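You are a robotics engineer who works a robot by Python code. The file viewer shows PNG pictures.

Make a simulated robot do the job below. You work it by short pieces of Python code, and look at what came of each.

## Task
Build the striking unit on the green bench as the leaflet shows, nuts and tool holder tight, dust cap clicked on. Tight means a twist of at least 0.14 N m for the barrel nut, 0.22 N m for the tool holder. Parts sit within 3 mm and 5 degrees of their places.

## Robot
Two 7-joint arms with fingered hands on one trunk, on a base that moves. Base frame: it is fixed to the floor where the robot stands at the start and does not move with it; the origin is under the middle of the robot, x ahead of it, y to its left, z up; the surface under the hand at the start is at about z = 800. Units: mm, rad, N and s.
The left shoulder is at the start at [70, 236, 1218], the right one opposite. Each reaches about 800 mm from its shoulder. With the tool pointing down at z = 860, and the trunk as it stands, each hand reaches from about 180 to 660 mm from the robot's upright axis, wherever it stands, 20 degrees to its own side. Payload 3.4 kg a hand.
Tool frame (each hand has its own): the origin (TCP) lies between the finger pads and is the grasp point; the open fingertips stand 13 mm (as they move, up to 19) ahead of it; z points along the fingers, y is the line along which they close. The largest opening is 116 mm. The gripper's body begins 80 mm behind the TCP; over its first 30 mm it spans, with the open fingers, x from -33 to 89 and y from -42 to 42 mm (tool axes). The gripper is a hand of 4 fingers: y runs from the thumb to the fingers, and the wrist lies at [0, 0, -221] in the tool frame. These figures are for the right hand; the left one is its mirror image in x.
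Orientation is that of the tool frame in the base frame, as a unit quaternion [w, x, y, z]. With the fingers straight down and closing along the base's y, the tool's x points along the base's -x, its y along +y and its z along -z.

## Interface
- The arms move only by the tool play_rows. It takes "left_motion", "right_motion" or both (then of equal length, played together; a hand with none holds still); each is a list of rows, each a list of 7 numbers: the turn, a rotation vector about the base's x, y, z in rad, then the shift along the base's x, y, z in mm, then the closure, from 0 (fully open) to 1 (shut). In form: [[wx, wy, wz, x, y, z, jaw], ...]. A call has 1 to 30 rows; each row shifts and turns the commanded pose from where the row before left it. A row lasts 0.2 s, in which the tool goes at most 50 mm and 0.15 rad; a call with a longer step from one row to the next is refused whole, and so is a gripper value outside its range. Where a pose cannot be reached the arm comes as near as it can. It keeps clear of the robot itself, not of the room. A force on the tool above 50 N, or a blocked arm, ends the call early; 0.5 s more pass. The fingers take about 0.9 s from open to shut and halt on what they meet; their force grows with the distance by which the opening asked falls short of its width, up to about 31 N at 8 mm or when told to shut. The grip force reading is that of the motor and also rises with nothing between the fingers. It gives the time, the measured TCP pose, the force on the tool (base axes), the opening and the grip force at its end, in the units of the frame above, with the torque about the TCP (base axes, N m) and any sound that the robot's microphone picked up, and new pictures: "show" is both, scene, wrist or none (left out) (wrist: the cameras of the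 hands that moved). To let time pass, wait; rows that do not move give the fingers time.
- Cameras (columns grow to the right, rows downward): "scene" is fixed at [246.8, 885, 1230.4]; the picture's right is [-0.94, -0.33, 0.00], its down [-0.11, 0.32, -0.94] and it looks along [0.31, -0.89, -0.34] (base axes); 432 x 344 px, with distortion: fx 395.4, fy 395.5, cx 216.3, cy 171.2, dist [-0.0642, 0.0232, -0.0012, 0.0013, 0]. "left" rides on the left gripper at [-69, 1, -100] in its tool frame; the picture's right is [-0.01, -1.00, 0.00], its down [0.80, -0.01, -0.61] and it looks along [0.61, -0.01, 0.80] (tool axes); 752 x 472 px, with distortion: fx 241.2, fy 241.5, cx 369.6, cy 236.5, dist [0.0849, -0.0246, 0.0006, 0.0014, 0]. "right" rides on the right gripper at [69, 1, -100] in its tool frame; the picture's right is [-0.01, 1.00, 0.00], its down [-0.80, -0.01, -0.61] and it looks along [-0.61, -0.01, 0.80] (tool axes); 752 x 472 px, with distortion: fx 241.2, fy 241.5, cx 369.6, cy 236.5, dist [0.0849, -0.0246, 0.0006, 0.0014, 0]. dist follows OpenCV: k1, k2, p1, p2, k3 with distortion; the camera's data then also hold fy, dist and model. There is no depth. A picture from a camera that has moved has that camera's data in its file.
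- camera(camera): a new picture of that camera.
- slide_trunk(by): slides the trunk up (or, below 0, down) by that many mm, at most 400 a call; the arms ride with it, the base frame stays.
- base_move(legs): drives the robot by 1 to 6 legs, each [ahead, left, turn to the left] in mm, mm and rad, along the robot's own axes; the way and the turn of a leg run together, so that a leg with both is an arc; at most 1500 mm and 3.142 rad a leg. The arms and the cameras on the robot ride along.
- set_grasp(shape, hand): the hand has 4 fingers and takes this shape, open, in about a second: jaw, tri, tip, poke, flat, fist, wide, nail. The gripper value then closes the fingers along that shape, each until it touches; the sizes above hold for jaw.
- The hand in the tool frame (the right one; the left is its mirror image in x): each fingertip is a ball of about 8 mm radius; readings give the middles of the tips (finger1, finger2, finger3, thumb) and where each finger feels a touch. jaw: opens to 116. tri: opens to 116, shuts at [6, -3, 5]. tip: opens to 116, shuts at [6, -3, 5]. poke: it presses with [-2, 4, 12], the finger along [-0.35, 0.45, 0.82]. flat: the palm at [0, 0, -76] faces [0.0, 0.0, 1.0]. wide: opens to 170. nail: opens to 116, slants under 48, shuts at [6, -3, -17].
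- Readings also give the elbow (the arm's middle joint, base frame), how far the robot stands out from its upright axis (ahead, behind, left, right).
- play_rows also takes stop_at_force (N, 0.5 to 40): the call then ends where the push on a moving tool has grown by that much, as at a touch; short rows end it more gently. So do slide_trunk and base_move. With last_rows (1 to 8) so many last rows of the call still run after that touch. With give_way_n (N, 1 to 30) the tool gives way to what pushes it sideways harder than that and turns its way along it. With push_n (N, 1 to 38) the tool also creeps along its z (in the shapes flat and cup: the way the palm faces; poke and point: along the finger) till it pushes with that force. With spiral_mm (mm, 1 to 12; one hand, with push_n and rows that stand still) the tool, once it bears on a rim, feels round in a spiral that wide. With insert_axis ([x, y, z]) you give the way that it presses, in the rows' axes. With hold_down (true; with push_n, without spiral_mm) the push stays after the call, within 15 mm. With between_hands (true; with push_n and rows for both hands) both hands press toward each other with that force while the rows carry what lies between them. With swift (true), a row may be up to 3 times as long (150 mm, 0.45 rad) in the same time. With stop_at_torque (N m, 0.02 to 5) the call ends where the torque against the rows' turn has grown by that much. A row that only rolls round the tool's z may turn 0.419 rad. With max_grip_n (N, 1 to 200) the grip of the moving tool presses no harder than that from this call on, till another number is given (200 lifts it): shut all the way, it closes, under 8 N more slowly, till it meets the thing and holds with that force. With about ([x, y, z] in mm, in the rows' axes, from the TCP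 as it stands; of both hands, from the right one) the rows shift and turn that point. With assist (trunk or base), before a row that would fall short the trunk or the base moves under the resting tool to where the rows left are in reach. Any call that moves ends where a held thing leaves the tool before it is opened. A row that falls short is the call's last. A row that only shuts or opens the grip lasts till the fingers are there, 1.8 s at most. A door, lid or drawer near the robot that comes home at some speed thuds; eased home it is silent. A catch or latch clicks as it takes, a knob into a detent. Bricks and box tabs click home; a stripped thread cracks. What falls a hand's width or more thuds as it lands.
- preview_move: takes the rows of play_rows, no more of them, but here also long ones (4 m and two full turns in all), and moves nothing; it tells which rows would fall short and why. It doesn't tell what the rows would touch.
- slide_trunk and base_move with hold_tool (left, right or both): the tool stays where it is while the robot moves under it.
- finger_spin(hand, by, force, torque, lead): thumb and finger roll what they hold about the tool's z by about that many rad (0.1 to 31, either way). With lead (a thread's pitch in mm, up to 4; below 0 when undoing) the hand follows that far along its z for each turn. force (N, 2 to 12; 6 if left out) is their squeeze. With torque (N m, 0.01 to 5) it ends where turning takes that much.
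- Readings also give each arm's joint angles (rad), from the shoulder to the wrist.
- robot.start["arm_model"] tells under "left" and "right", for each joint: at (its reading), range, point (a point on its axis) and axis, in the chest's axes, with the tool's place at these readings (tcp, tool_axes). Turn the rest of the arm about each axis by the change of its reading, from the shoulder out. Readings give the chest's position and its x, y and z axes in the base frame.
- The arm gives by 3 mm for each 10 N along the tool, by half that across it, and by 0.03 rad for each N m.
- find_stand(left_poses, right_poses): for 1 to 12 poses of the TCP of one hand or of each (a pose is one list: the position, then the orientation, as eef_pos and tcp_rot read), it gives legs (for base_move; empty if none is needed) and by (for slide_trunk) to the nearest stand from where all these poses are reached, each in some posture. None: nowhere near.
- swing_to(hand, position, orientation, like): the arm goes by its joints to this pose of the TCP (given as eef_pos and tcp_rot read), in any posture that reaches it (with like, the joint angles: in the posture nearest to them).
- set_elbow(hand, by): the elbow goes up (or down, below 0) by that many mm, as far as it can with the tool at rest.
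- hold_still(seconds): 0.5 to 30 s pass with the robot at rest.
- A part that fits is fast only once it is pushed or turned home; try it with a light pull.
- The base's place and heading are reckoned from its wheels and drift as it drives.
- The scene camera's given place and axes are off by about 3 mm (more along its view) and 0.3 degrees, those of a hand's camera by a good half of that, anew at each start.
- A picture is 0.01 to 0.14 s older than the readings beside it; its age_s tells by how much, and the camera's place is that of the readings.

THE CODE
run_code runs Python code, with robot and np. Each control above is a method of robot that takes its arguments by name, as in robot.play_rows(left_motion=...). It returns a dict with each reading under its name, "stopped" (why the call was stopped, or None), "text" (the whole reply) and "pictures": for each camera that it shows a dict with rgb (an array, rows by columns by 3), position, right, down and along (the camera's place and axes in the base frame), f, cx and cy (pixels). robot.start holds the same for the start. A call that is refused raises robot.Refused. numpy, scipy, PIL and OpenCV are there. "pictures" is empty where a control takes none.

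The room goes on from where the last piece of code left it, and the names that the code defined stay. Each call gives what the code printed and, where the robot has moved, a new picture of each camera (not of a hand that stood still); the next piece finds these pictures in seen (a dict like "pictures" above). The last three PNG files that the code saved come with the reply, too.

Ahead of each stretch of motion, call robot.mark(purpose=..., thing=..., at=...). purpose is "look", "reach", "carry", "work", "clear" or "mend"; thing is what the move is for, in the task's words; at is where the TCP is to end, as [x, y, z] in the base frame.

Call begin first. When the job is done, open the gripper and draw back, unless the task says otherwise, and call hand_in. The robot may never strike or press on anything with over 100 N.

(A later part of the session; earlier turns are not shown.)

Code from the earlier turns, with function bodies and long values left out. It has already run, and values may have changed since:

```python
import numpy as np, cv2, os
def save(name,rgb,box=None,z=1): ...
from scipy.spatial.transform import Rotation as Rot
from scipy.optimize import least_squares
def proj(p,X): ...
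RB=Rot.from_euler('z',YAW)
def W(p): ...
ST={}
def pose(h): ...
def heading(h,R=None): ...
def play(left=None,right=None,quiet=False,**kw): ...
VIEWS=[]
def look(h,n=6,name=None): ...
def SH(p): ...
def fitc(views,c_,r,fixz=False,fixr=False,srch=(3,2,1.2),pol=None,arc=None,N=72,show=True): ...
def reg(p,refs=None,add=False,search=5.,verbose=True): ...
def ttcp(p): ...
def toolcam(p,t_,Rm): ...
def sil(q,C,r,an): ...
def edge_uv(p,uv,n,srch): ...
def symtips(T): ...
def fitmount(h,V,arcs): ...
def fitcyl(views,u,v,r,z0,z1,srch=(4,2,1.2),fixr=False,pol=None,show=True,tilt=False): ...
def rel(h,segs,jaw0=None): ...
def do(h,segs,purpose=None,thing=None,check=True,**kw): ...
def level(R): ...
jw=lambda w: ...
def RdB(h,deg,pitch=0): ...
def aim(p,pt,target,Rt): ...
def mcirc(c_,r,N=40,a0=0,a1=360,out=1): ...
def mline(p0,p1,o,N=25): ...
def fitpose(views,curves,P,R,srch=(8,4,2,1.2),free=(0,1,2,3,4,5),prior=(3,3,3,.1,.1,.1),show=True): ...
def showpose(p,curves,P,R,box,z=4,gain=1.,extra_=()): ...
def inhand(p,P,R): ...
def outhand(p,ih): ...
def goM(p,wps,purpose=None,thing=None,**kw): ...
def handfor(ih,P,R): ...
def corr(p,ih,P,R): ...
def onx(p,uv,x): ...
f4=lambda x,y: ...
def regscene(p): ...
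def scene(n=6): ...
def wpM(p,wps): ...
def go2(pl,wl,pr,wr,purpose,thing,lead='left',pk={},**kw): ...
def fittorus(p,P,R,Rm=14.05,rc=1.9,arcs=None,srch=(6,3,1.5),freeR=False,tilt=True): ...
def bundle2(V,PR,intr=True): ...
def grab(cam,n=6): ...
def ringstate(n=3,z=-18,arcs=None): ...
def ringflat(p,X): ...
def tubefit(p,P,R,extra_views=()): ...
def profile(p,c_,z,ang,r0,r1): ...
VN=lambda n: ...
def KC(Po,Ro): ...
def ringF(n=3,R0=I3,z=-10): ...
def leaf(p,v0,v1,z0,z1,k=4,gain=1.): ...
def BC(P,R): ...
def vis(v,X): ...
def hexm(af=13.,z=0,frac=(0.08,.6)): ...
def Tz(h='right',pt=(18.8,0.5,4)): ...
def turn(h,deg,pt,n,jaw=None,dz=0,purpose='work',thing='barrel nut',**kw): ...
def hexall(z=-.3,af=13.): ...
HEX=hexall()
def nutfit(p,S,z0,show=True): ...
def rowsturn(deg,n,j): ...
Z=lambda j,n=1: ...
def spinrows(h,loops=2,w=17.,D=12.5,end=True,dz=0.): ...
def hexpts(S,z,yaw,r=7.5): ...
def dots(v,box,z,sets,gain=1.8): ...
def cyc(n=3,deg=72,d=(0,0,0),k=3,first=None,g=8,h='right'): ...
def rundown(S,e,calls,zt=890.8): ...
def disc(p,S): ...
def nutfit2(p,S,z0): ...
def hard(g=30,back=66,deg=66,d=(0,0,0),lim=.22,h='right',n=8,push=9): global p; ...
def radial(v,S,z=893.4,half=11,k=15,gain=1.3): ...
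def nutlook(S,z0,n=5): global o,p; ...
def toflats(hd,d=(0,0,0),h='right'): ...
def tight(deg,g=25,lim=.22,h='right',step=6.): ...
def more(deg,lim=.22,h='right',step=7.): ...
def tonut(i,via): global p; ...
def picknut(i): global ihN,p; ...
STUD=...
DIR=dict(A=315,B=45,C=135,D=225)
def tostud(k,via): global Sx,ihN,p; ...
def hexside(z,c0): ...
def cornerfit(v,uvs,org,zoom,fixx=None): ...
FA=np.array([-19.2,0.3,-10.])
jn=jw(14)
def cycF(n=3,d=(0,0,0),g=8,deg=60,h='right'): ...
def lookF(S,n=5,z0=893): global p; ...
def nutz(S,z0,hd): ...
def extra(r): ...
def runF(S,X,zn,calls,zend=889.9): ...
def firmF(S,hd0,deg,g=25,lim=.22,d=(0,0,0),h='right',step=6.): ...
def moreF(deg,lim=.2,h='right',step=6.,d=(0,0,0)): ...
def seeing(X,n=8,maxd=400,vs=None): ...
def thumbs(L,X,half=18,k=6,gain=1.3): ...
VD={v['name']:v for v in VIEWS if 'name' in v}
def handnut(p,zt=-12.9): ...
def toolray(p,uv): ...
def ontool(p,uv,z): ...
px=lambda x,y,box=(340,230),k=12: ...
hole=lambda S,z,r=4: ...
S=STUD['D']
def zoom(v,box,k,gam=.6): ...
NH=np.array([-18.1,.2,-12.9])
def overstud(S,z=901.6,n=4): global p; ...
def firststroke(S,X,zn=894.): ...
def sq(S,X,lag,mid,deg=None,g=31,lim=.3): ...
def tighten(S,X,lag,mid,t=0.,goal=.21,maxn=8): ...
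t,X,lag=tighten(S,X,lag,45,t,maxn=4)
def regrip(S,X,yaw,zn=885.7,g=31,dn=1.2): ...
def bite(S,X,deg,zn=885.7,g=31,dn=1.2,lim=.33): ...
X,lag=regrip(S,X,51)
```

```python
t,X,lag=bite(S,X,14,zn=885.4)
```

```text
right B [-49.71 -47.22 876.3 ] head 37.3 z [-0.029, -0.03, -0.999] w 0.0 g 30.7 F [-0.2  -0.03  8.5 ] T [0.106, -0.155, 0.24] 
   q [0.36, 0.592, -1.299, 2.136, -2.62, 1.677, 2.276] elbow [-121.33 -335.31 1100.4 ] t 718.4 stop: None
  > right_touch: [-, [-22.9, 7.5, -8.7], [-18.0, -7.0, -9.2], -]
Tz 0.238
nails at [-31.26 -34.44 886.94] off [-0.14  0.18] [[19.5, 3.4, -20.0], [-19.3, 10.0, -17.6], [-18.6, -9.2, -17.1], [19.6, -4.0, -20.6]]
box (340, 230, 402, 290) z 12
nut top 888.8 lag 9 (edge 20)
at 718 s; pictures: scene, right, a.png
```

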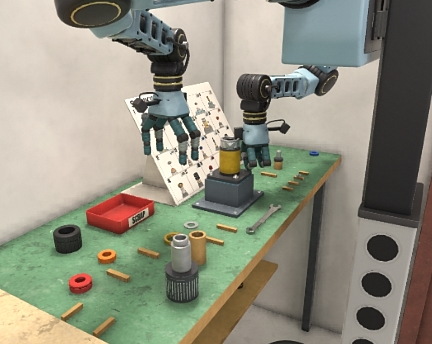

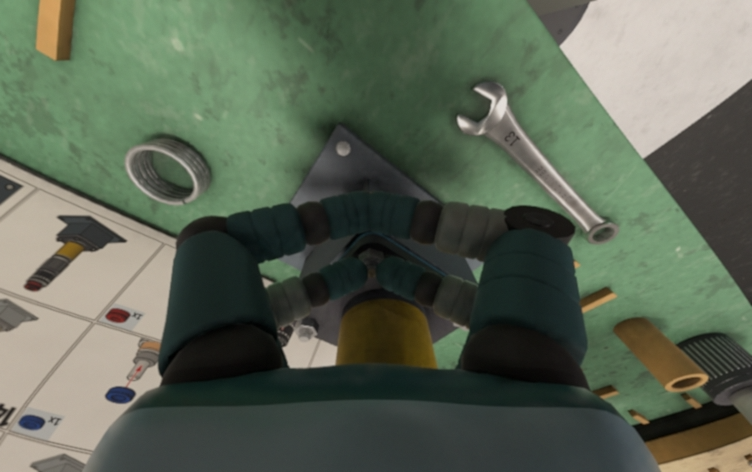

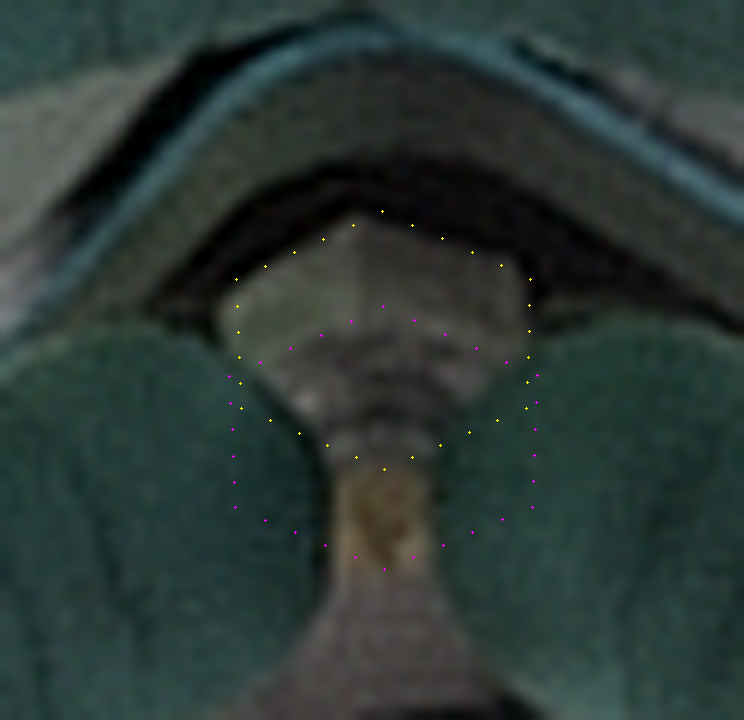

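```python
t=moreF(7,lim=.33);X=lookF(S,z0=888.8);print(nutz(S,888.8,heading('right')))
```

```text
right B [-50.46 -45.72 876.4 ] head 29.8 z [-0.034, -0.025, -0.999] w 0.0 g 31.2 F [-2.91 -2.7   8.3 ] T [0.118, -0.163, 0.03] 
   q [0.326, 0.579, -1.269, 2.133, -2.635, 1.688, 2.384] elbow [-129.98 -333.77 1098.6 ] t 719.7 stop: None
  > right_touch: [-, [-21.3, 4.0, -11.0], [-20.6, -2.8, -11.9], -]
Tz 0.046
nails at [-31.39 -34.84 886.66] off [-0.01  0.58] [[18.5, 2.6, -20.5], [-18.5, 7.3, -18.9], [-19.0, -6.4, -19.3], [19.6, -4.0, -20.6]]
box (340, 230, 402, 290) z 12
nut top 888.7 lag 15 (edge 17)
(np.float64(888.7000000000004), np.float64(15.0))
at 720 s; pictures: scene, right, a.png
```

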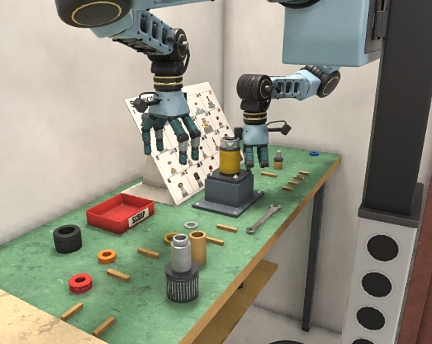

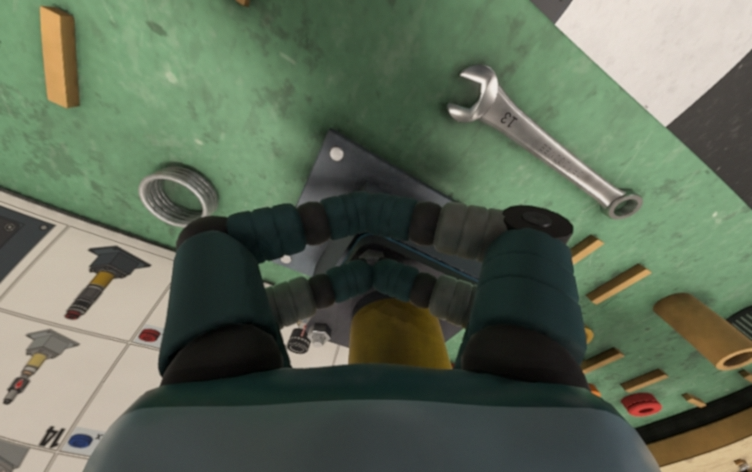

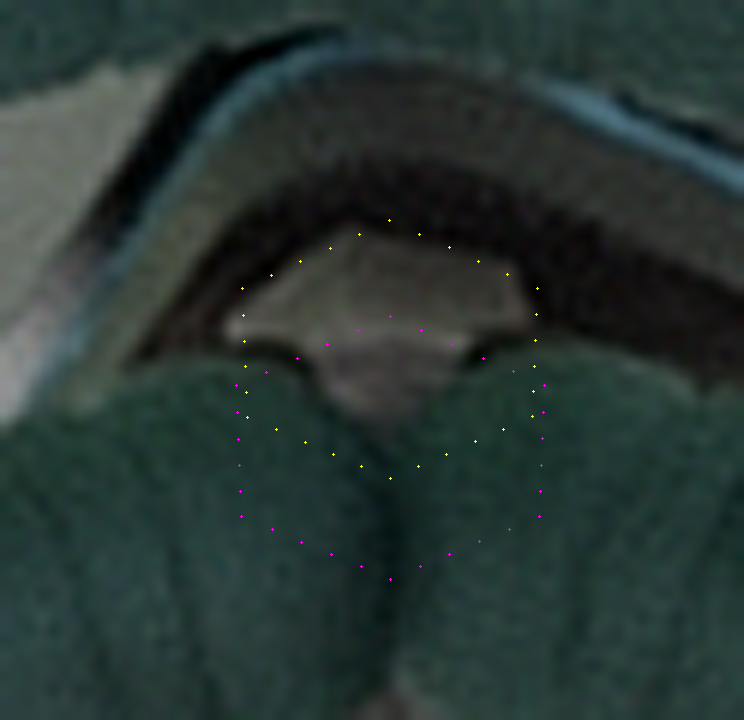

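```python
robot.mark(purpose='clear',thing='barrel nut',at=pose('right')[0].tolist())
play(right=Z(jn,2),max_grip_n=8,quiet=True)
p=reg(look('right',3),search=4,verbose=False);P,R=ttcp(p)
N2=np.array([-107.2,-248.3]);R0=RdB('right',180,-3);Ph=np.r_[N2,813.1+18]-R0.apply(FA)
wps=[(P+[-4,-4,12],R,jn),(P+[-25,-50,18],RdB('right',55,-3),jw(23)),(np.r_[Ph[:2]+[0,25],858],RdB('right',165,-3)),(Ph,R0)]
r=goM(p,wps,'reach','barrel nut',pk=dict(step=36,smooth=8))
p=reg(look('right',5),search=6);P,R=ttcp(p);print('nails',P+R.apply(FA))
Pn,Rn=fitpose([p],HEX,np.r_[N2,816.3],Rot.identity(),srch=(3,2,1.2),free=(0,1,5))
Pn2,Rn2=fitpose([p,VD['right152']],HEX,Pn,Rn,srch=(2,1.5,1.2),free=(0,1,2,5))
save('a.png',showpose(p,HEX,Pn,Rn,(330,200,410,290),10,gain=1.3))
```

```text
right B [ -89.03 -249.88  817.6 ] head 179.5 z [0.05, -0.0, -0.999] w 23.0 g 0.0 F [-0.61 -0.61 -0.2 ] T [-0.011, 0.008, 0.03] 
   q [0.548, 1.33, -1.756, 2.213, -2.735, 0.908, -0.206] elbow [-171.14 -463.49 1244.3 ] t 726.5 stop: None
right215 reg n 335 corr [4.63 2.37 0.11] [-0.32 -0.15  0.25] med 0.19
nails [-107.93 -248.47  828.74]
pose [-107.11 -247.99  816.3 ] rot deg [ 0.    0.   -0.31] n 51 med 0.12
pose [-107.01 -247.96  816.41] rot deg [ 0.    0.   -0.67] n 96 med 0.10
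box (330, 200, 410, 290) z 10
at 727 s; pictures: scene, right, a.png
```

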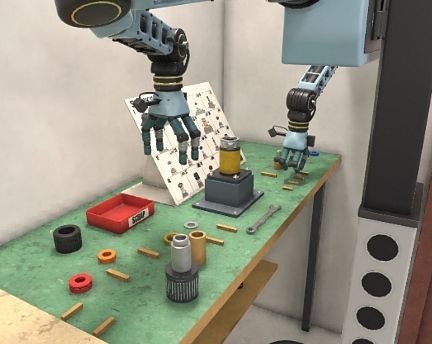

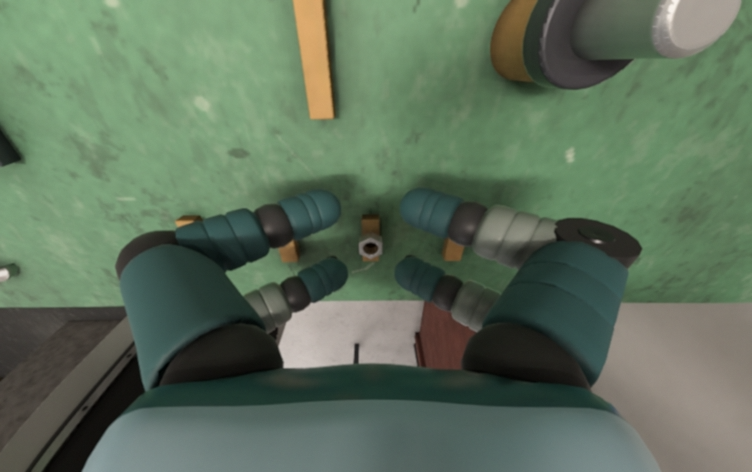

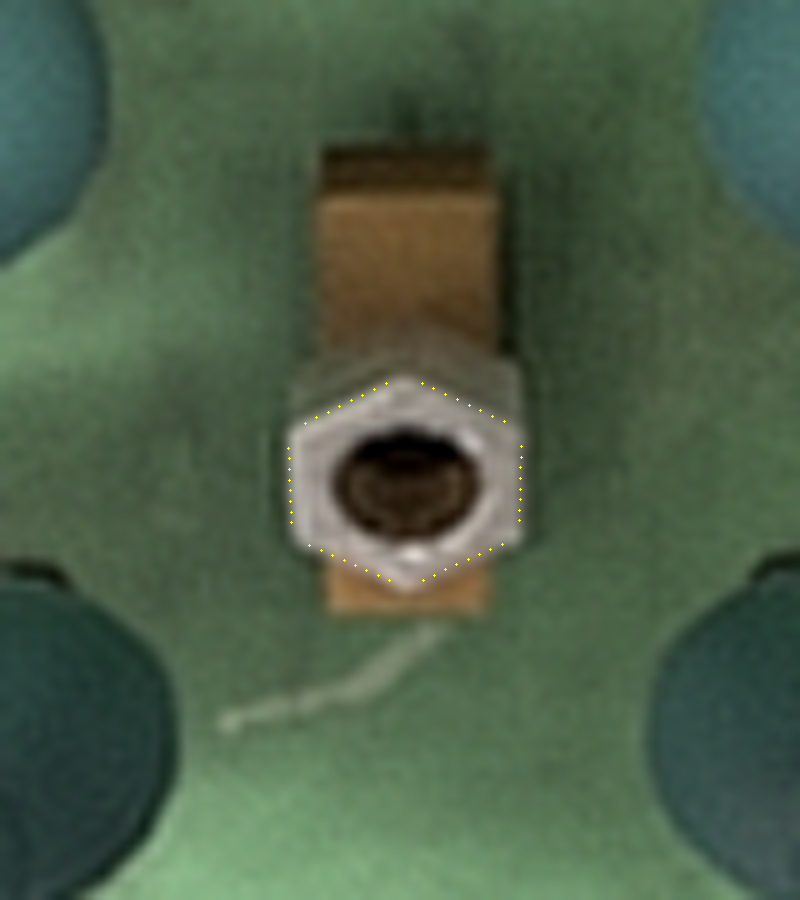

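```python
T_=np.array([-107.0,-247.97,812.9])
d,w=aim(p,FA,T_,RdB('right',179.6,-3));r=do('right',[(d,w,None,4),((0,0,0),None,None,1)],'reach','barrel nut')
p=reg(look('right',4),search=4,verbose=False);P,R=ttcp(p);X=P+R.apply(FA);print('nails',X)
if np.abs(X-T_).max()>.8:
    r=do('right',[(T_-X,None,None,2),((0,0,0),None,None,1)]);p=reg(look('right',4),search=4,verbose=False);P,R=ttcp(p);X=P+R.apply(FA);print('nails',X)
if np.abs(X-T_).max()<1.2:
    r=play(right=Z(1.,3),max_grip_n=8)
    r=do('right',[((0,0,9),None,None,3),((0,0,0),None,None,1)],'carry','barrel nut')
    p=reg(look('right',5),search=4);P,R=ttcp(p);print(ST['right_fingertips'])
    hd=heading('right');C=P+R.apply([-19,.3,-13.2])
    save('a.png',dots(p,(340,230,402,290),12,[(hexpts(C,C[2],hd),(255,0,255)),(hexpts(C,C[2]-6.5,hd),(255,255,0)),(hole(C,C[2]),(255,0,255)),(hole(C,C[2]-6.5),(255,255,0))],gain=1.5))
```

```text
right B [ -89.19 -249.5   801.8 ] head 180.0 z [0.058, 0.005, -0.998] w 23.0 g 0.1 F [-0.09 -0.72 -0.3 ] T [0.0, 0.0, 0.0] 
   q [0.578, 1.283, -1.815, 2.154, -2.768, 0.874, -0.173] elbow [-163.89 -460.09 1236.2 ] t 728.4 stop: None
nails [-107.96 -247.31  813.23]
right B [ -88.58 -249.5   802.7 ] head 180.0 z [0.058, 0.005, -0.998] w 23.0 g 0.1 F [ 0.02 -0.1  -0.6 ] T [0.021, -0.007, 0.0] 
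   q [0.579, 1.285, -1.813, 2.152, -2.763, 0.873, -0.176] elbow [-163.89 -460.09 1236.2 ] t 729.2 stop: None
nails [-106.97 -248.09  812.87]
right B [ -89.37 -248.41  803.2 ] head 180.0 z [0.056, 0.004, -0.998] w 0.7 g 7.4 F [-0.12 -0.53  3.3 ] T [-0.026, 0.097, 0.01] 
   q [0.581, 1.286, -1.812, 2.155, -2.758, 0.874, -0.182] elbow [-163.52 -461.75 1234.3 ] t 731.1 stop: None
  > right_touch: [-, [-20.1, 5.7, -9.5], [-19.8, -7.1, -10.3], -]
right B [ -89.52 -249.35  809.9 ] head 180.0 z [0.058, 0.005, -0.998] w 0.5 g 7.4 F [-0.68 -0.21  0.4 ] T [0.002, -0.01, 0.01] 
   q [0.588, 1.307, -1.806, 2.187, -2.752, 0.888, -0.187] elbow [-165.72 -463.83 1240.2 ] t 732.2 stop: None
  > right_touch: [-, [-19.6, 7.3, -9.2], [-20.2, -5.5, -9.0], -]
right218 reg n 359 corr [3.97 3.38 1.27] [-0.55  1.69 -0.53] med 0.17
[[19.2, 5.8, -19.3], [-18.4, 9.5, -17.2], [-19.2, -9.6, -16.5], [19.1, -5.5, -18.5]]
box (340, 230, 402, 290) z 12
at 732 s; pictures: scene, right, a.png
```

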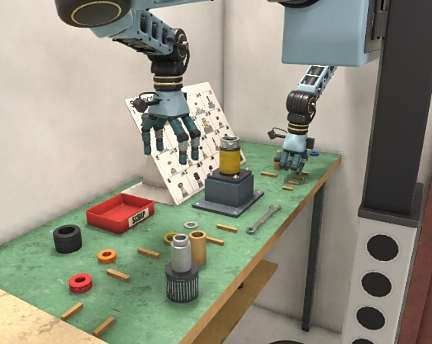

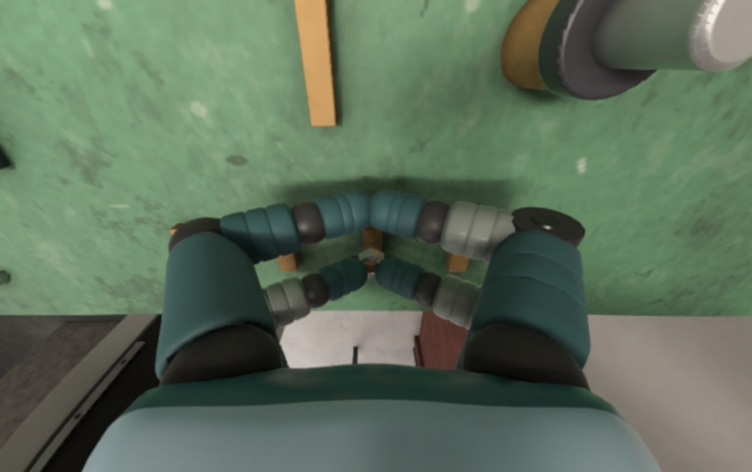

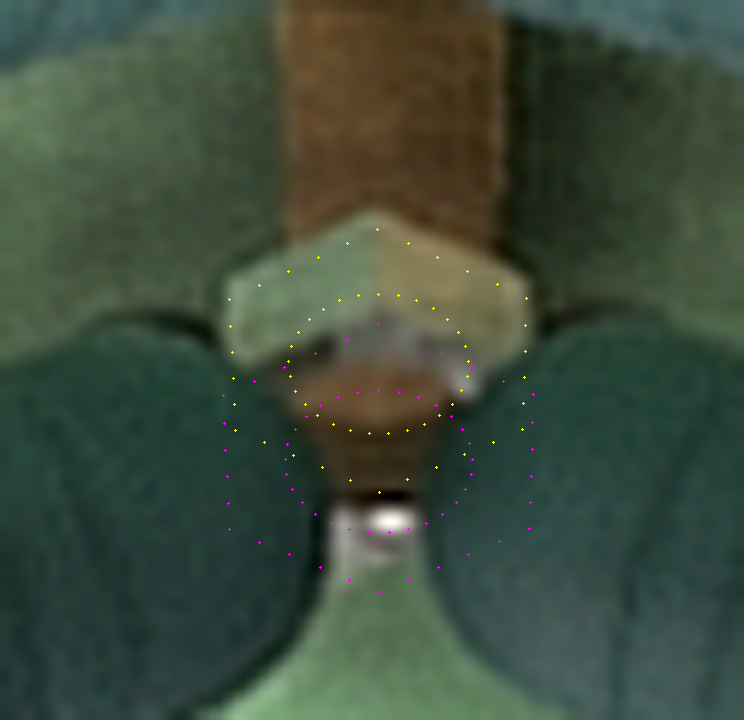

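```python
L=seeing(np.r_[84,365,815],20,maxd=700);print([l[:3] for l in L]);save('a.png',thumbs(L,(84,365,815),half=36,k=3))
```

```text
[(254, 'L6', [614, 193]), (261, 'L9', [459, 84]), (262, 'L20', [456, 87]), (268, 'L7', [595, 181]), (302, 'L5', [552, 159]), (315, 'L8', [546, 150]), (388, 'right129', [133, 155]), (390, 'right130', [110, 147]), (390, 'right142', [89, 140]), (390, 'right143', [116, 150]), (390, 'right148', [110, 145]), (391, 'right128', [95, 142]), (417, 'right115', [62, 285]), (432, 'right138', [253, 356]), (433, 'right119', [227, 347]), (433, 'right133', [257, 356]), (433, 'right137', [254, 355]), (433, 'right144', [255, 356]), (434, 'right131', [258, 355]), (434, 'right145', [253, 356])]
at 732 s; pictures: a.png
```

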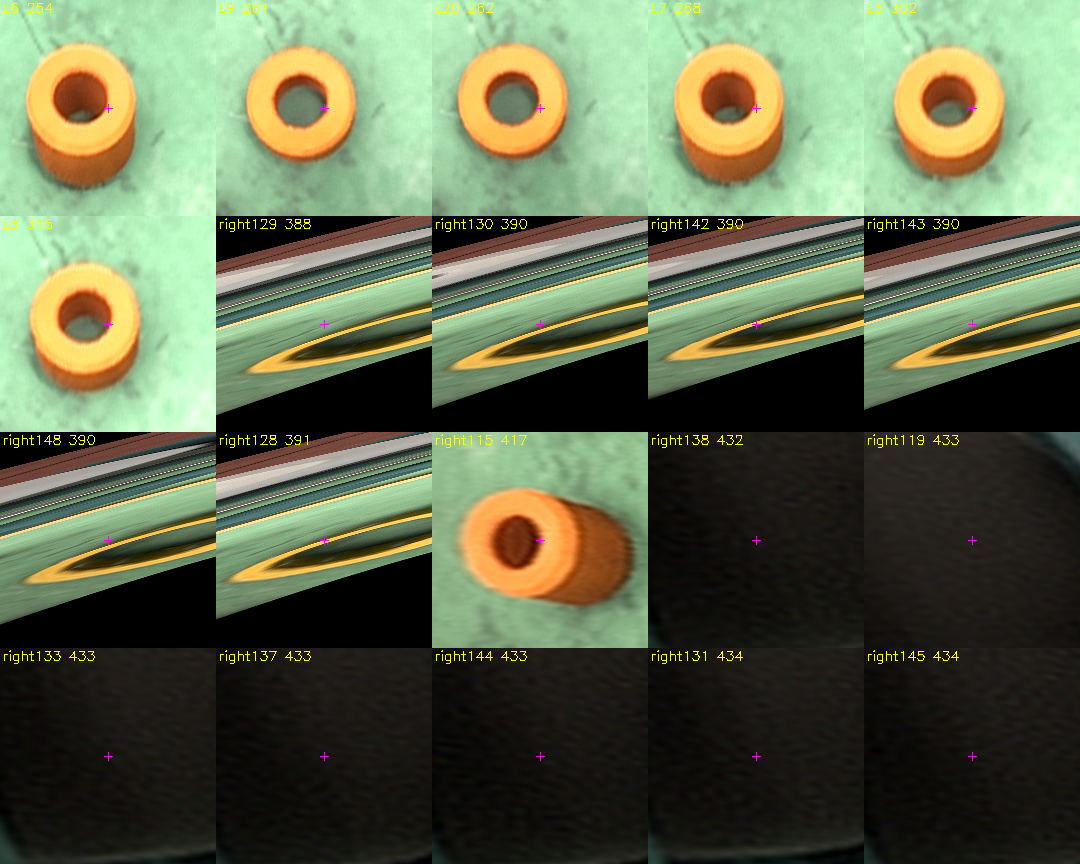

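```python
LV=[VD[n] for n in ('L5','L6','L7','L8','L9','L20')]
x=fitc(LV,[86.5,372.7,815],9,srch=(2,1.5,1.2));x=fitc(LV,x[:3],18,arc=(0,80),srch=(2,1.5,1.2),fixz=True)
for nm,X in (('brass',(14,235,807)),('cap',(48,463,815)),('sleeve',(190,375,840)),('holder',(-107,390,905)),('washer',(18,164,805))):
    L=seeing(np.array(X,float),5,maxd=700,vs=[v for v in VIEWS if v.get('hand')=='left']);print(nm,[l[:3] for l in L])
    globals()['im_'+nm]=thumbs(L,X,half=36,k=3)
save('a.png',np.vstack([im_brass,im_cap,im_sleeve,im_holder,im_washer]))
```

```text
c [ 86.1  372.76 815.43] dia 18.09 n 348 med 0.20
c [ 85.98 372.85 815.43] dia 35.27 n 409 med 0.31
brass [(240, 'L6', [418, 263]), (255, 'L7', [416, 249]), (280, 'L9', [323, 169]), (280, 'left101', [324, 89]), (281, 'L25', [324, 85])]
cap [(582, 'L3', [125, 56])]
sleeve [(292, 'L9', [567, 146]), (292, 'L20', [563, 148]), (342, 'L7', [711, 246]), (364, 'L5', [652, 214]), (375, 'L8', [640, 202])]
holder [(196, 'L9', [287, 47]), (499, 'L3', [191, 183])]
washer [(285, 'L6', [382, 302]), (297, 'L7', [383, 288]), (297, 'L25', [345, 158]), (297, 'left54', [345, 159]), (297, 'left59', [345, 159])]
at 732 s; pictures: a.png
```

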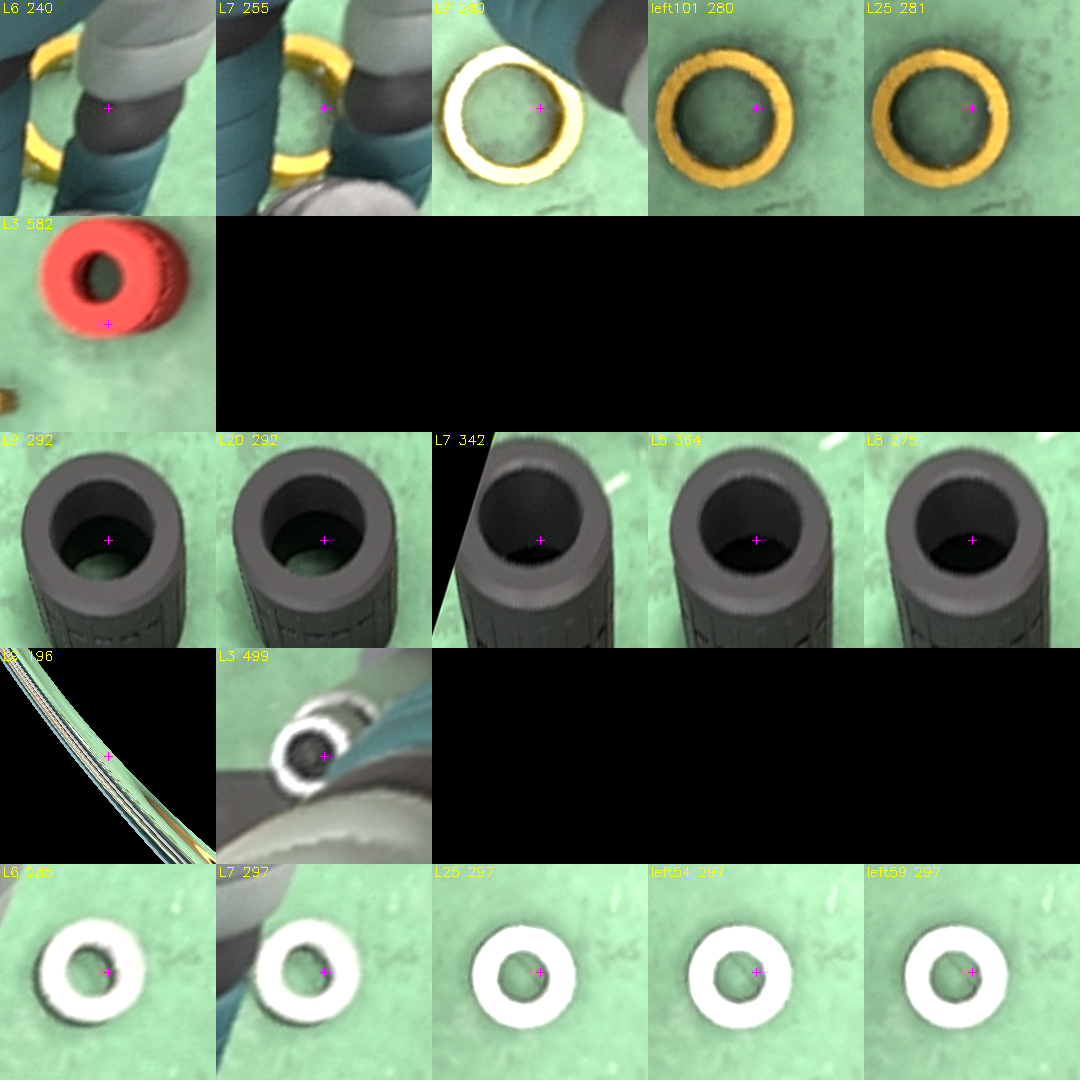

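```python
OR=np.array([86.0,372.8,815.4])
pl=reg(look('left',4),search=6)
RL=RdB('left',-60,0)
r=goM(pl,[([72,320,905],RdB('left',-70,0),jw(62)),([OR[0],OR[1],850],RL,jw(54))],'reach','orange ring',pk=dict(step=36,smooth=25))
pl=reg(look('left',5),search=6,add=True);print(ttcp(pl)[0])
x=fitc([pl],OR,9,srch=(2,1.5,1.2),fixz=True);x=fitc([pl],OR,17.8,srch=(2,1.5,1.2),fixz=True,arc=(0,80))
```

```text
left219 reg n 1325 corr [ 0.15 -0.66  0.46] [-0.19  0.07  0.04] med 0.25
left B [ 84.01 370.72 847.5 ] head -60.2 z [-0.0, 0.004, -1.0] w 54.2 g 0.0 F [0.06 1.53 0.3 ] T [-0.01, -0.002, -0.01] 
   q [1.201, 1.185, -1.972, 1.787, -1.943, 0.895, 1.286] elbow [-103.31  507.12 1271.8 ] t 735.1 stop: None
  > right_touch: [-, [-19.5, 6.7, -9.1], [-20.2, -6.2, -9.1], -]
left220 reg n 824 corr [ 0.43 -1.13 -0.1 ] [ 1.67  0.86 -1.38] med 0.26
[ 85.1  370.51 849.65]
c [ 86.04 372.89 815.4 ] dia 18.30 n 72 med 0.10
c [ 85.89 372.5  815.4 ] dia 34.20 n 72 med 0.19
at 735 s; pictures: scene, left
```

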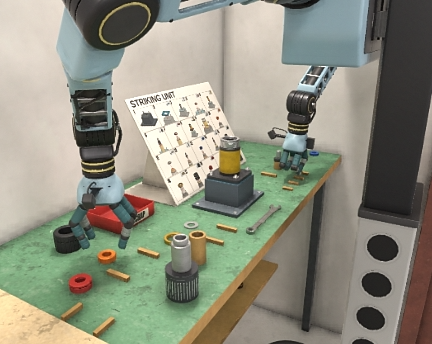

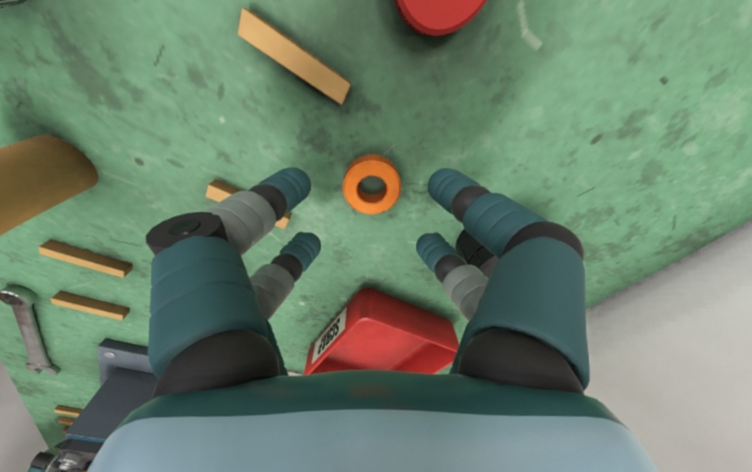

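```python
p=reg(look('right',4),search=4,verbose=False);P,R=ttcp(p)
S=STUD['B'];out=np.array([np.cos(np.radians(DIR['B'])),np.sin(np.radians(DIR['B']))])
R1=RdB('right',255,-3);Ph=np.r_[S+8*out,893.4+6.5+12]-R1.apply(NH);print(Ph)
wps=[(P+[8,10,40],None),([45,-130,900],RdB('right',180,-3)),([82,-60,904],RdB('right',180,-3)),([83,3,904],RdB('right',192,-3)),([72,40,903],RdB('right',224,-3)),(Ph,R1)]
r=goM(p,wps,'carry','barrel nut',pk=dict(step=25,smooth=14))
p=reg(look('right',5),search=7);P,R=ttcp(p);C=P+R.apply(NH);print('nut',C,'off',S-C[:2]);hd=heading('right')
save('a.png',dots(p,(330,210,412,300),10,[(hexpts(C,C[2],hd),(255,0,255)),(hexpts(C,C[2]-6.5,hd),(255,255,0)),(hole(S,893.4,3.2),(0,255,255)),(hole(S,883,4),(0,255,255))],gain=1.8))
```

```text
[ 49.27  59.2  899.96]
right B [ 46.37  56.61 898.3 ] head -105.3 z [0.015, 0.046, -0.999] w 0.4 g 8.0 F [ 0.51 -0.02 -0.2 ] T [0.01, 0.002, -0.01] 
   q [1.094, 0.26, -1.765, 1.751, -2.108, 1.321, -1.279] elbow [  24.43 -249.29 1196.7 ] t 741.1 stop: None
  > right_touch: [-, [-15.9, 7.2, -9.1], [-17.1, -6.2, -8.9], -]
right222 reg n 357 corr [ 0.38  3.32 -0.78] [0.43 1.46 0.35] med 0.29
nut [ 43.55  38.89 911.41] off [-4.6  -3.51]
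box (330, 210, 412, 300) z 10
at 741 s; pictures: scene, right, a.png
```

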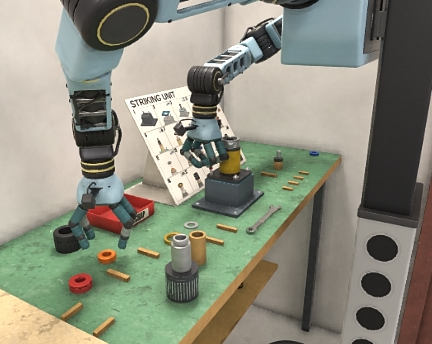

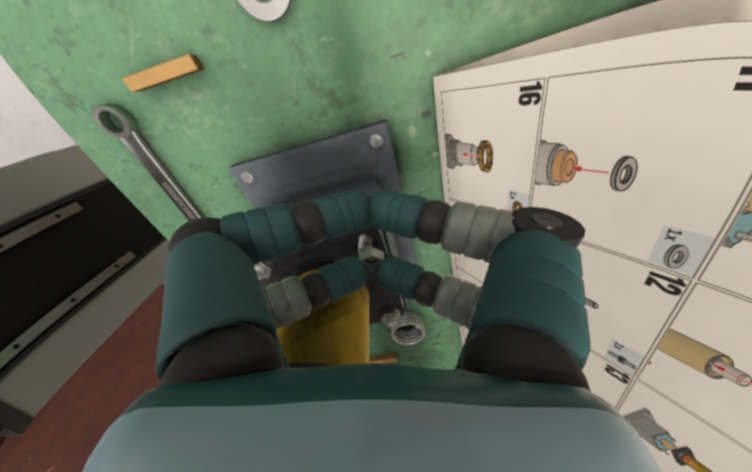

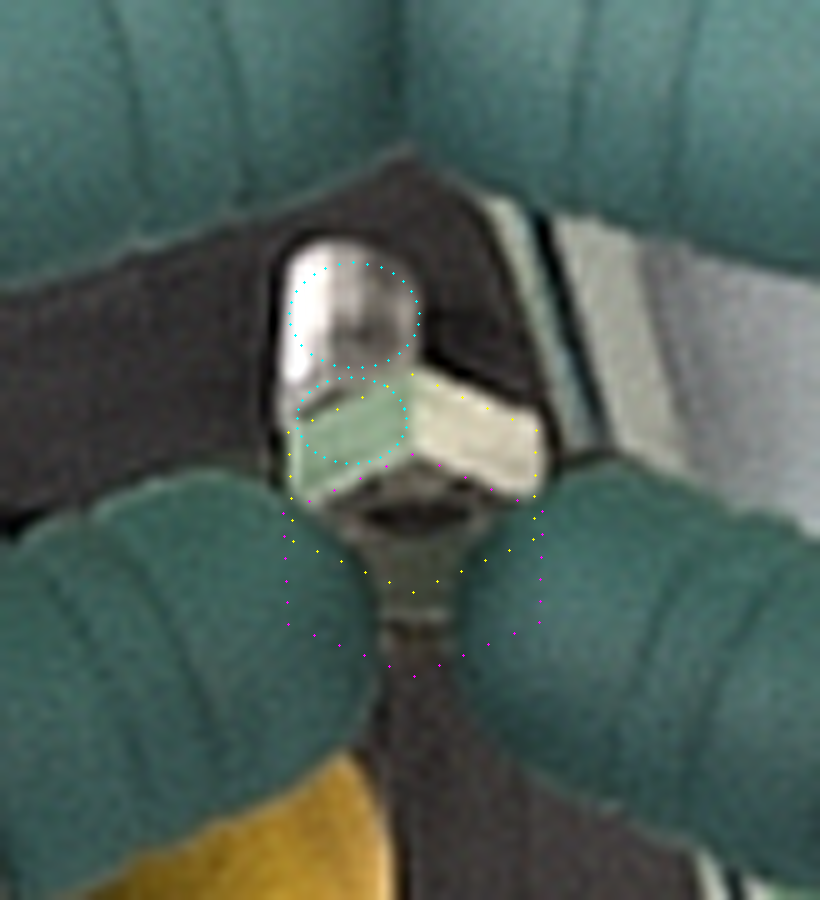

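```python
def nuttilt(p,nb,nt,ft,box,k,zc=-9.7):
    P,R=ttcp(p);obs=np.array([px(*q,box=box,k=k) for q in (nb,nt,ft)])
    def pts(x):
        Rn=Rot.from_euler('y',x[2],degrees=True);return np.array([x[0],x[1],zc])+Rn.apply([[7.5,0,3.25],[7.5,0,-3.25],[-7.5,0,-3.25]])
    rr=least_squares(lambda x:(proj(p,W(P+R.apply(pts(x))))-obs).ravel(),[-18,0,0]);x=rr.x
    ax=R.apply(Rot.from_euler('y',x[2],degrees=True).apply([0,0,-1]));print('centre',x[:2],'tilt in tool',x[2],'res',rr.fun.round(2),'axis',ax.round(3),'lean deg',np.degrees(np.arccos(ax[2])));return x
x=nuttilt(p,(413,362),(413,462),(413,645),(330,210),10)
x0=nuttilt(VIEWS[189],(375,208),(375,300),(375,565),(340,230),12)
x0=nuttilt(VD['right218'] if 'right218' in VD else VIEWS[218],(375,205),(375,310),(375,565),(340,230),12)
x0=nuttilt(VIEWS[190],(412,372),(412,450),(412,680),(330,210),10)
```

```text
centre [-16.82   0.22] tilt in tool 8.157380351330657 res [-0.08  0.05 -0.02 -0.03  0.1  -0.02] axis [-0.05 -0.18  0.98] lean deg 10.766385443945929
centre [-17.96   0.19] tilt in tool -2.109458036792484 res [-0.08 -0.29 -0.03  0.14  0.12  0.16] axis [ 0.02 -0.    1.  ] lean deg 1.2782367046601324
centre [-17.96   0.18] tilt in tool 0.22865851038135823 res [-0.08  0.14 -0.03 -0.07  0.12 -0.08] axis [-0.06 -0.    1.  ] lean deg 3.5688182342195938
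centre [-18.28   0.16] tilt in tool -4.7532075490464925 res [-0.08  0.15 -0.04 -0.06  0.12 -0.09] axis [-0.01 -0.03  1.  ] lean deg 2.0273499434920823
at 741 s; pictures: none, as the robot has not moved
```

```python
NC=np.array([-16.85,.2,-9.7]);R2=RdB('right',255,5)
d,w=aim(p,NC,np.r_[S,898.8],R2);print(d,np.degrees(w))
r=do('right',[(d,w,None,5),((0,0,0),None,None,1)],'carry','barrel nut')
p=reg(look('right',5),search=4);P,R=ttcp(p);C=P+R.apply(NC);print('nut centre',C,'off',S-C[:2]);hd=heading('right')
save('a.png',dots(p,(340,225,402,290),12,[(hexpts(C,C[2]+3.25,hd),(255,0,255)),(hexpts(C,C[2]-3.25,hd),(255,255,0)),(hole(S,893.4,3.2),(0,255,255)),(hole(S,882.3,4),(0,255,255))],gain=1.8))
```

```text
[ -5.44  -6.11 -11.68] [-7.31  2.1   0.35]
right B [ 42.05  50.75 885.9 ] head -104.8 z [-0.019, -0.08, -0.997] w 0.4 g 8.0 F [-0.61  0.   -0.1 ] T [0.053, -0.012, -0.01] 
   q [1.093, 0.171, -1.791, 1.644, -2.058, 1.408, -1.297] elbow [  25.77 -224.36 1193.4 ] t 742.4 stop: None
  > right_touch: [-, [-16.5, 7.2, -9.1], [-16.9, -5.5, -8.9], -]
right223 reg n 353 corr [ 1.32  3.56 -1.26] [ 0.97  0.34 -0.37] med 0.38
nut centre [ 39.52  34.98 898.92] off [-0.57  0.4 ]
box (340, 225, 402, 290) z 12
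at 742 s; pictures: scene, right, a.png
```

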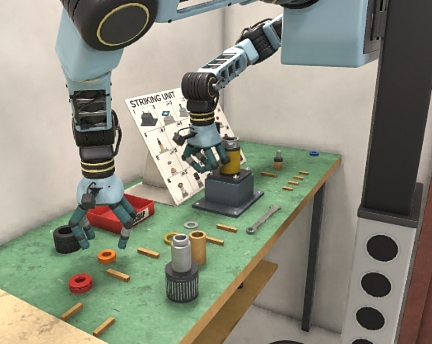

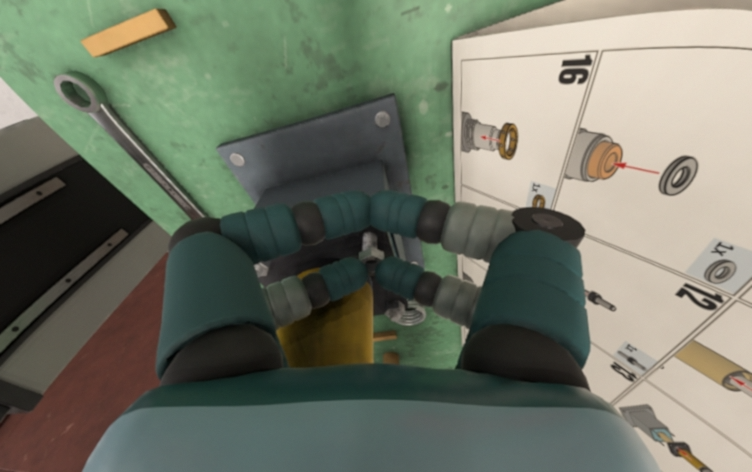

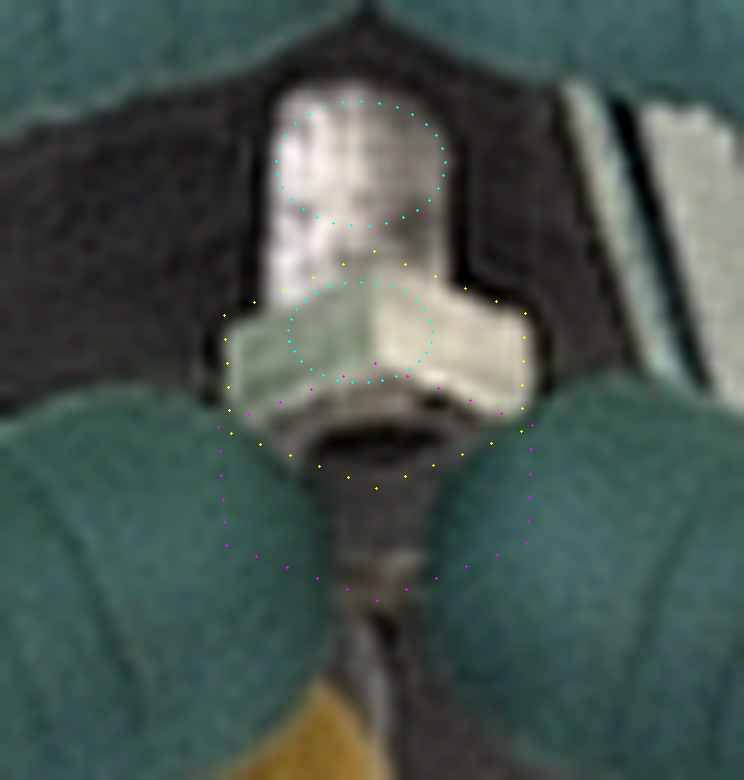

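```python
rows=rel('right',[((-.7,.5,-1.2),None,None,1)])+Z(1.,8)
robot.mark(purpose='carry',thing='barrel nut',at=(pose('right')[0]+[0,0,-8]).tolist())
try: r=play(right=rows,push_n=3,insert_axis=[0,0,-1])
except robot.Refused as e:
    print(e);r=play(right=rows,push_n=3)
X=lookF(S,z0=894);P,R=ttcp(p);C=P+R.apply(NC);print('nut centre (by hand)',C);print(nutz(S,894,heading('right')))
```

```text
right B [ 42.29  51.8  885.5 ] head -104.9 z [-0.018, -0.084, -0.996] w 0.4 g 8.0 F [0.  0.  3.1] T [-0.033, 0.015, -0.02] 
   q [1.091, 0.166, -1.794, 1.641, -2.058, 1.41, -1.295] elbow [  25.   -225.19 1191.2 ] t 744.4 stop: None
  > right_touch: [-, [-17.3, 7.2, -9.3], [-18.0, -5.4, -9.0], -]
nails at [ 38.12  33.06 898.68] off [0.83 2.32] [[19.2, 5.8, -19.3], [-18.4, 9.5, -17.2], [-18.8, -8.9, -16.5], [19.1, -5.5, -18.5]]
box (340, 230, 402, 290) z 12
nut centre (by hand) [ 38.62  35.32 898.18]
nut top 892.0 lag 6 (edge 16)
(np.float64(892.0), np.float64(6.0))
at 744 s; pictures: scene, a.png
```

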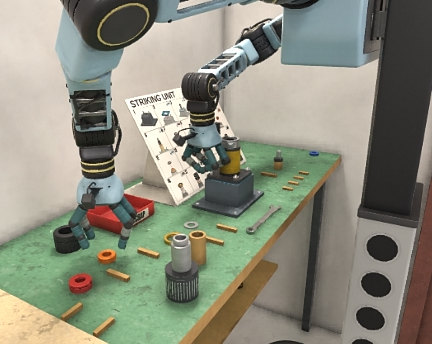

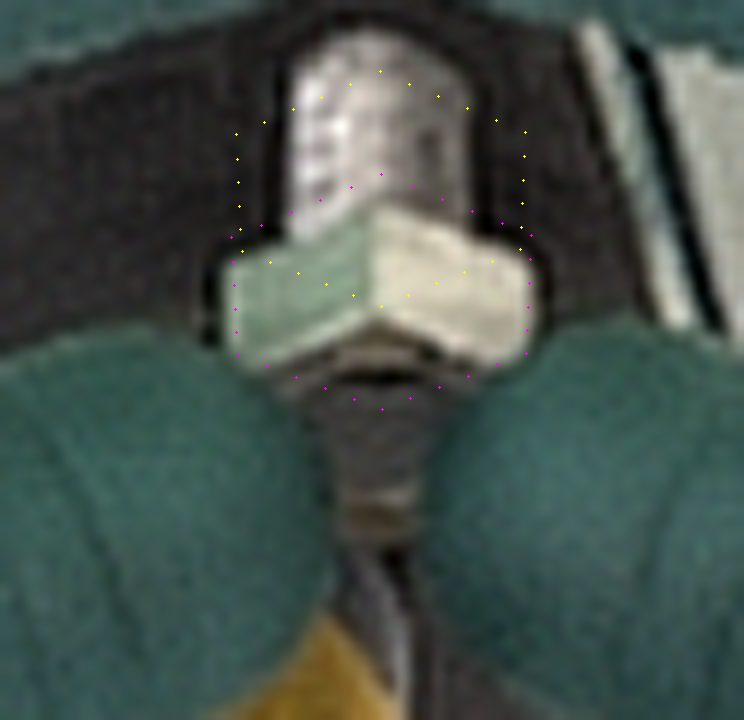

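```python
x=nuttilt(p,(375,200),(375,320),(375,540),(340,230),12)
e=np.array([np.cos(np.radians(75)),np.sin(np.radians(75)),0])
rows=[[0,0,0,*map(float,RB.apply(e*.45)),1.] for _ in range(3)]+Z(1.,5)
r=play(right=rows,push_n=2.5,insert_axis=[0,0,-1])
X=lookF(S,z0=894);P,R=ttcp(p);C=P+R.apply(NC);print('nut centre (by hand)',C)
```

```text
centre [-17.15   0.19] tilt in tool 7.902764186694067 res [-0.08  0.08 -0.02 -0.05  0.11 -0.03] axis [-0.02 -0.05  1.  ] lean deg 2.9607223890786445
right B [ 41.54  52.69 883.4 ] head -104.9 z [-0.021, -0.081, -0.996] w 0.4 g 7.5 F [-0.47  1.04 -0.5 ] T [-0.017, -0.023, 0.0] 
   q [1.087, 0.162, -1.796, 1.628, -2.061, 1.403, -1.299] elbow [  23.72 -221.65 1189.2 ] t 746.3 stop: None
  > right_touch: [-, [-17.6, 7.0, -8.6], [-16.6, -5.7, -8.7], -]
nails at [ 38.73  34.39 896.06] off [0.22 0.99] [[19.2, 5.8, -19.3], [-18.4, 9.5, -17.2], [-18.8, -8.9, -16.5], [19.1, -5.5, -18.5]]
box (340, 230, 402, 290) z 12
nut centre (by hand) [ 39.23  36.66 895.56]
at 746 s; pictures: scene, a.png
```

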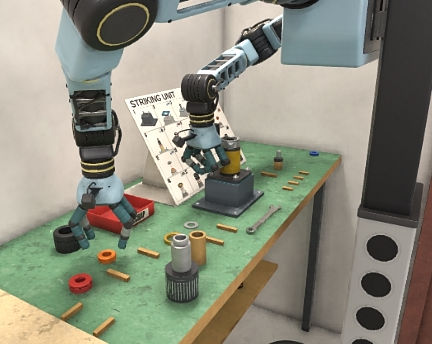

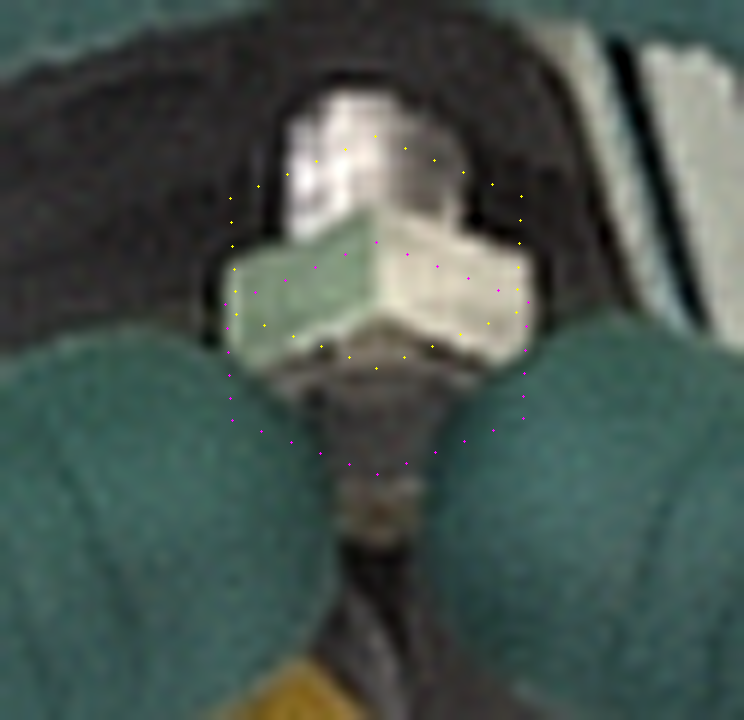

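```python
r=play(right=Z(1.,8),push_n=3,insert_axis=[0,0,-1])
X=lookF(S,z0=894);P,R=ttcp(p);C=P+R.apply(NC);print('nut centre (by hand)',C);print(nutz(S,894,heading('right')))
```

```text
right B [ 41.62  52.2  879.6 ] head -104.9 z [-0.02, -0.085, -0.996] w 0.4 g 8.1 F [0.65 2.23 3.5 ] T [-0.104, 0.014, -0.01] 
   q [1.084, 0.159, -1.799, 1.621, -2.065, 1.4, -1.3] elbow [  22.58 -222.14 1191.  ] t 748.0 stop: None
  > right_touch: [-, [-16.9, 6.6, -8.8], [-18.0, -5.9, -8.8], -]
nails at [ 38.58  34.42 893.3 ] off [0.37 0.96] [[19.2, 5.8, -19.3], [-18.4, 9.5, -17.2], [-19.3, -9.3, -17.2], [19.1, -5.5, -18.5]]
box (340, 230, 402, 290) z 12
nut centre (by hand) [ 39.08  36.68 892.8 ]
nut top 892.0 lag 25 (edge 15)
(np.float64(892.0), np.float64(25.0))
at 748 s; pictures: scene, a.png
```

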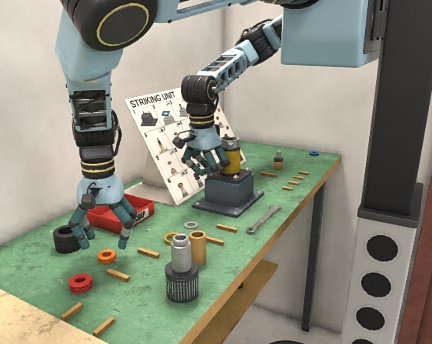

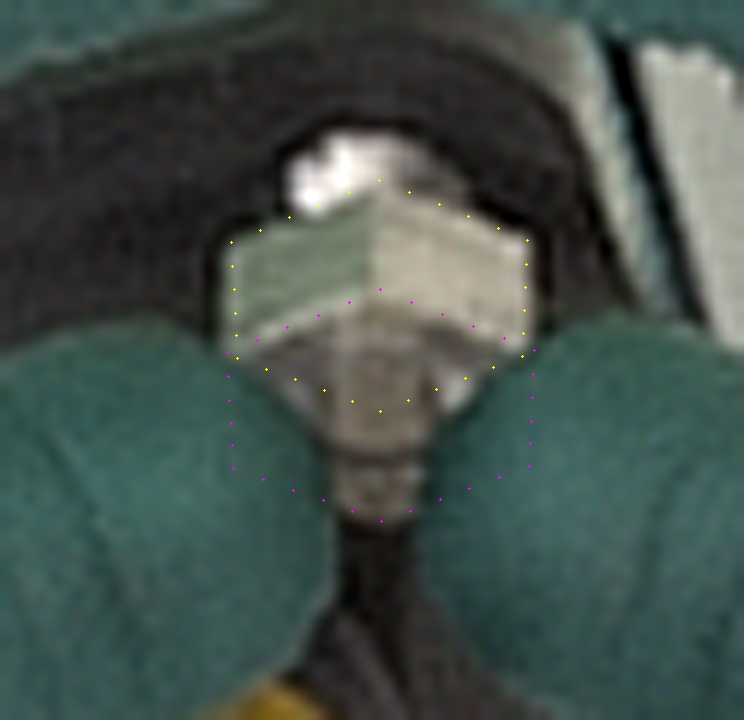

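```python
d,w=aim(p,FA,np.r_[S,890.7],RdB('right',255,-3));print(d,np.degrees(w))
r=do('right',[((0,0,0),None,jn,1),((0,0,0),None,jn,1),(d,w,jn,3),((0,0,0),None,jn,1)],'work','barrel nut',max_grip_n=8)
X=lookF(S,z0=894)
if np.abs(X-np.r_[S,890.5]).max()<1.6:
    ab=pose('right')[1].apply(FA).tolist();rows=Z(1.)+rowsturn(-60,3,1.)+Z(1.)
    play(right=rows,about=ab,swift=True,max_grip_n=8)
    X=lookF(S,z0=893.8);print(nutz(S,893.8,heading('right')))
```

```text
[0.75 2.35 0.05] [ 7.75 -1.93 -0.1 ]
right B [ 40.68  54.88 880.1 ] head -104.9 z [0.01, 0.055, -0.998] w 14.0 g 0.1 F [-0.12 -1.13 -0.2 ] T [0.005, -0.03, -0.01] 
   q [1.07, 0.264, -1.794, 1.728, -2.136, 1.272, -1.286] elbow [  19.22 -252.16 1190.9 ] t 751.0 stop: None
nails at [ 38.84  35.02 890.09] off [0.12 0.36] [[19.1, 14.8, -17.3], [-19.3, 14.3, -16.8], [-18.3, -15.2, -17.2], [19.0, -14.9, -17.1]]
box (340, 230, 402, 290) z 12
right B [ 56.47  40.51 880.6 ] head -164.8 z [0.053, 0.02, -0.998] w 2.0 g 5.4 F [ 1.06 -2.16  5.2 ] T [-0.018, 0.109, 0.08] 
   q [0.93, 0.302, -1.644, 1.728, -2.276, 1.401, -0.33] elbow [  -1.54 -258.45 1160.1 ] t 753.0 stop: None
  > right_touch: [-, [-21.6, 7.1, -10.3], [-18.0, -6.9, -11.2], -]
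nails at [ 38.55  35.6  890.3 ] off [ 0.4  -0.22] [[18.6, 6.2, -19.1], [-18.8, 10.4, -17.2], [-19.4, -9.8, -19.5], [19.1, -6.8, -18.9]]
box (340, 230, 402, 290) z 12
nut top 893.1 lag -6 (edge 33)
(np.float64(893.1000000000003), np.float64(-6.0))
at 753 s; pictures: scene, right, a.png
```

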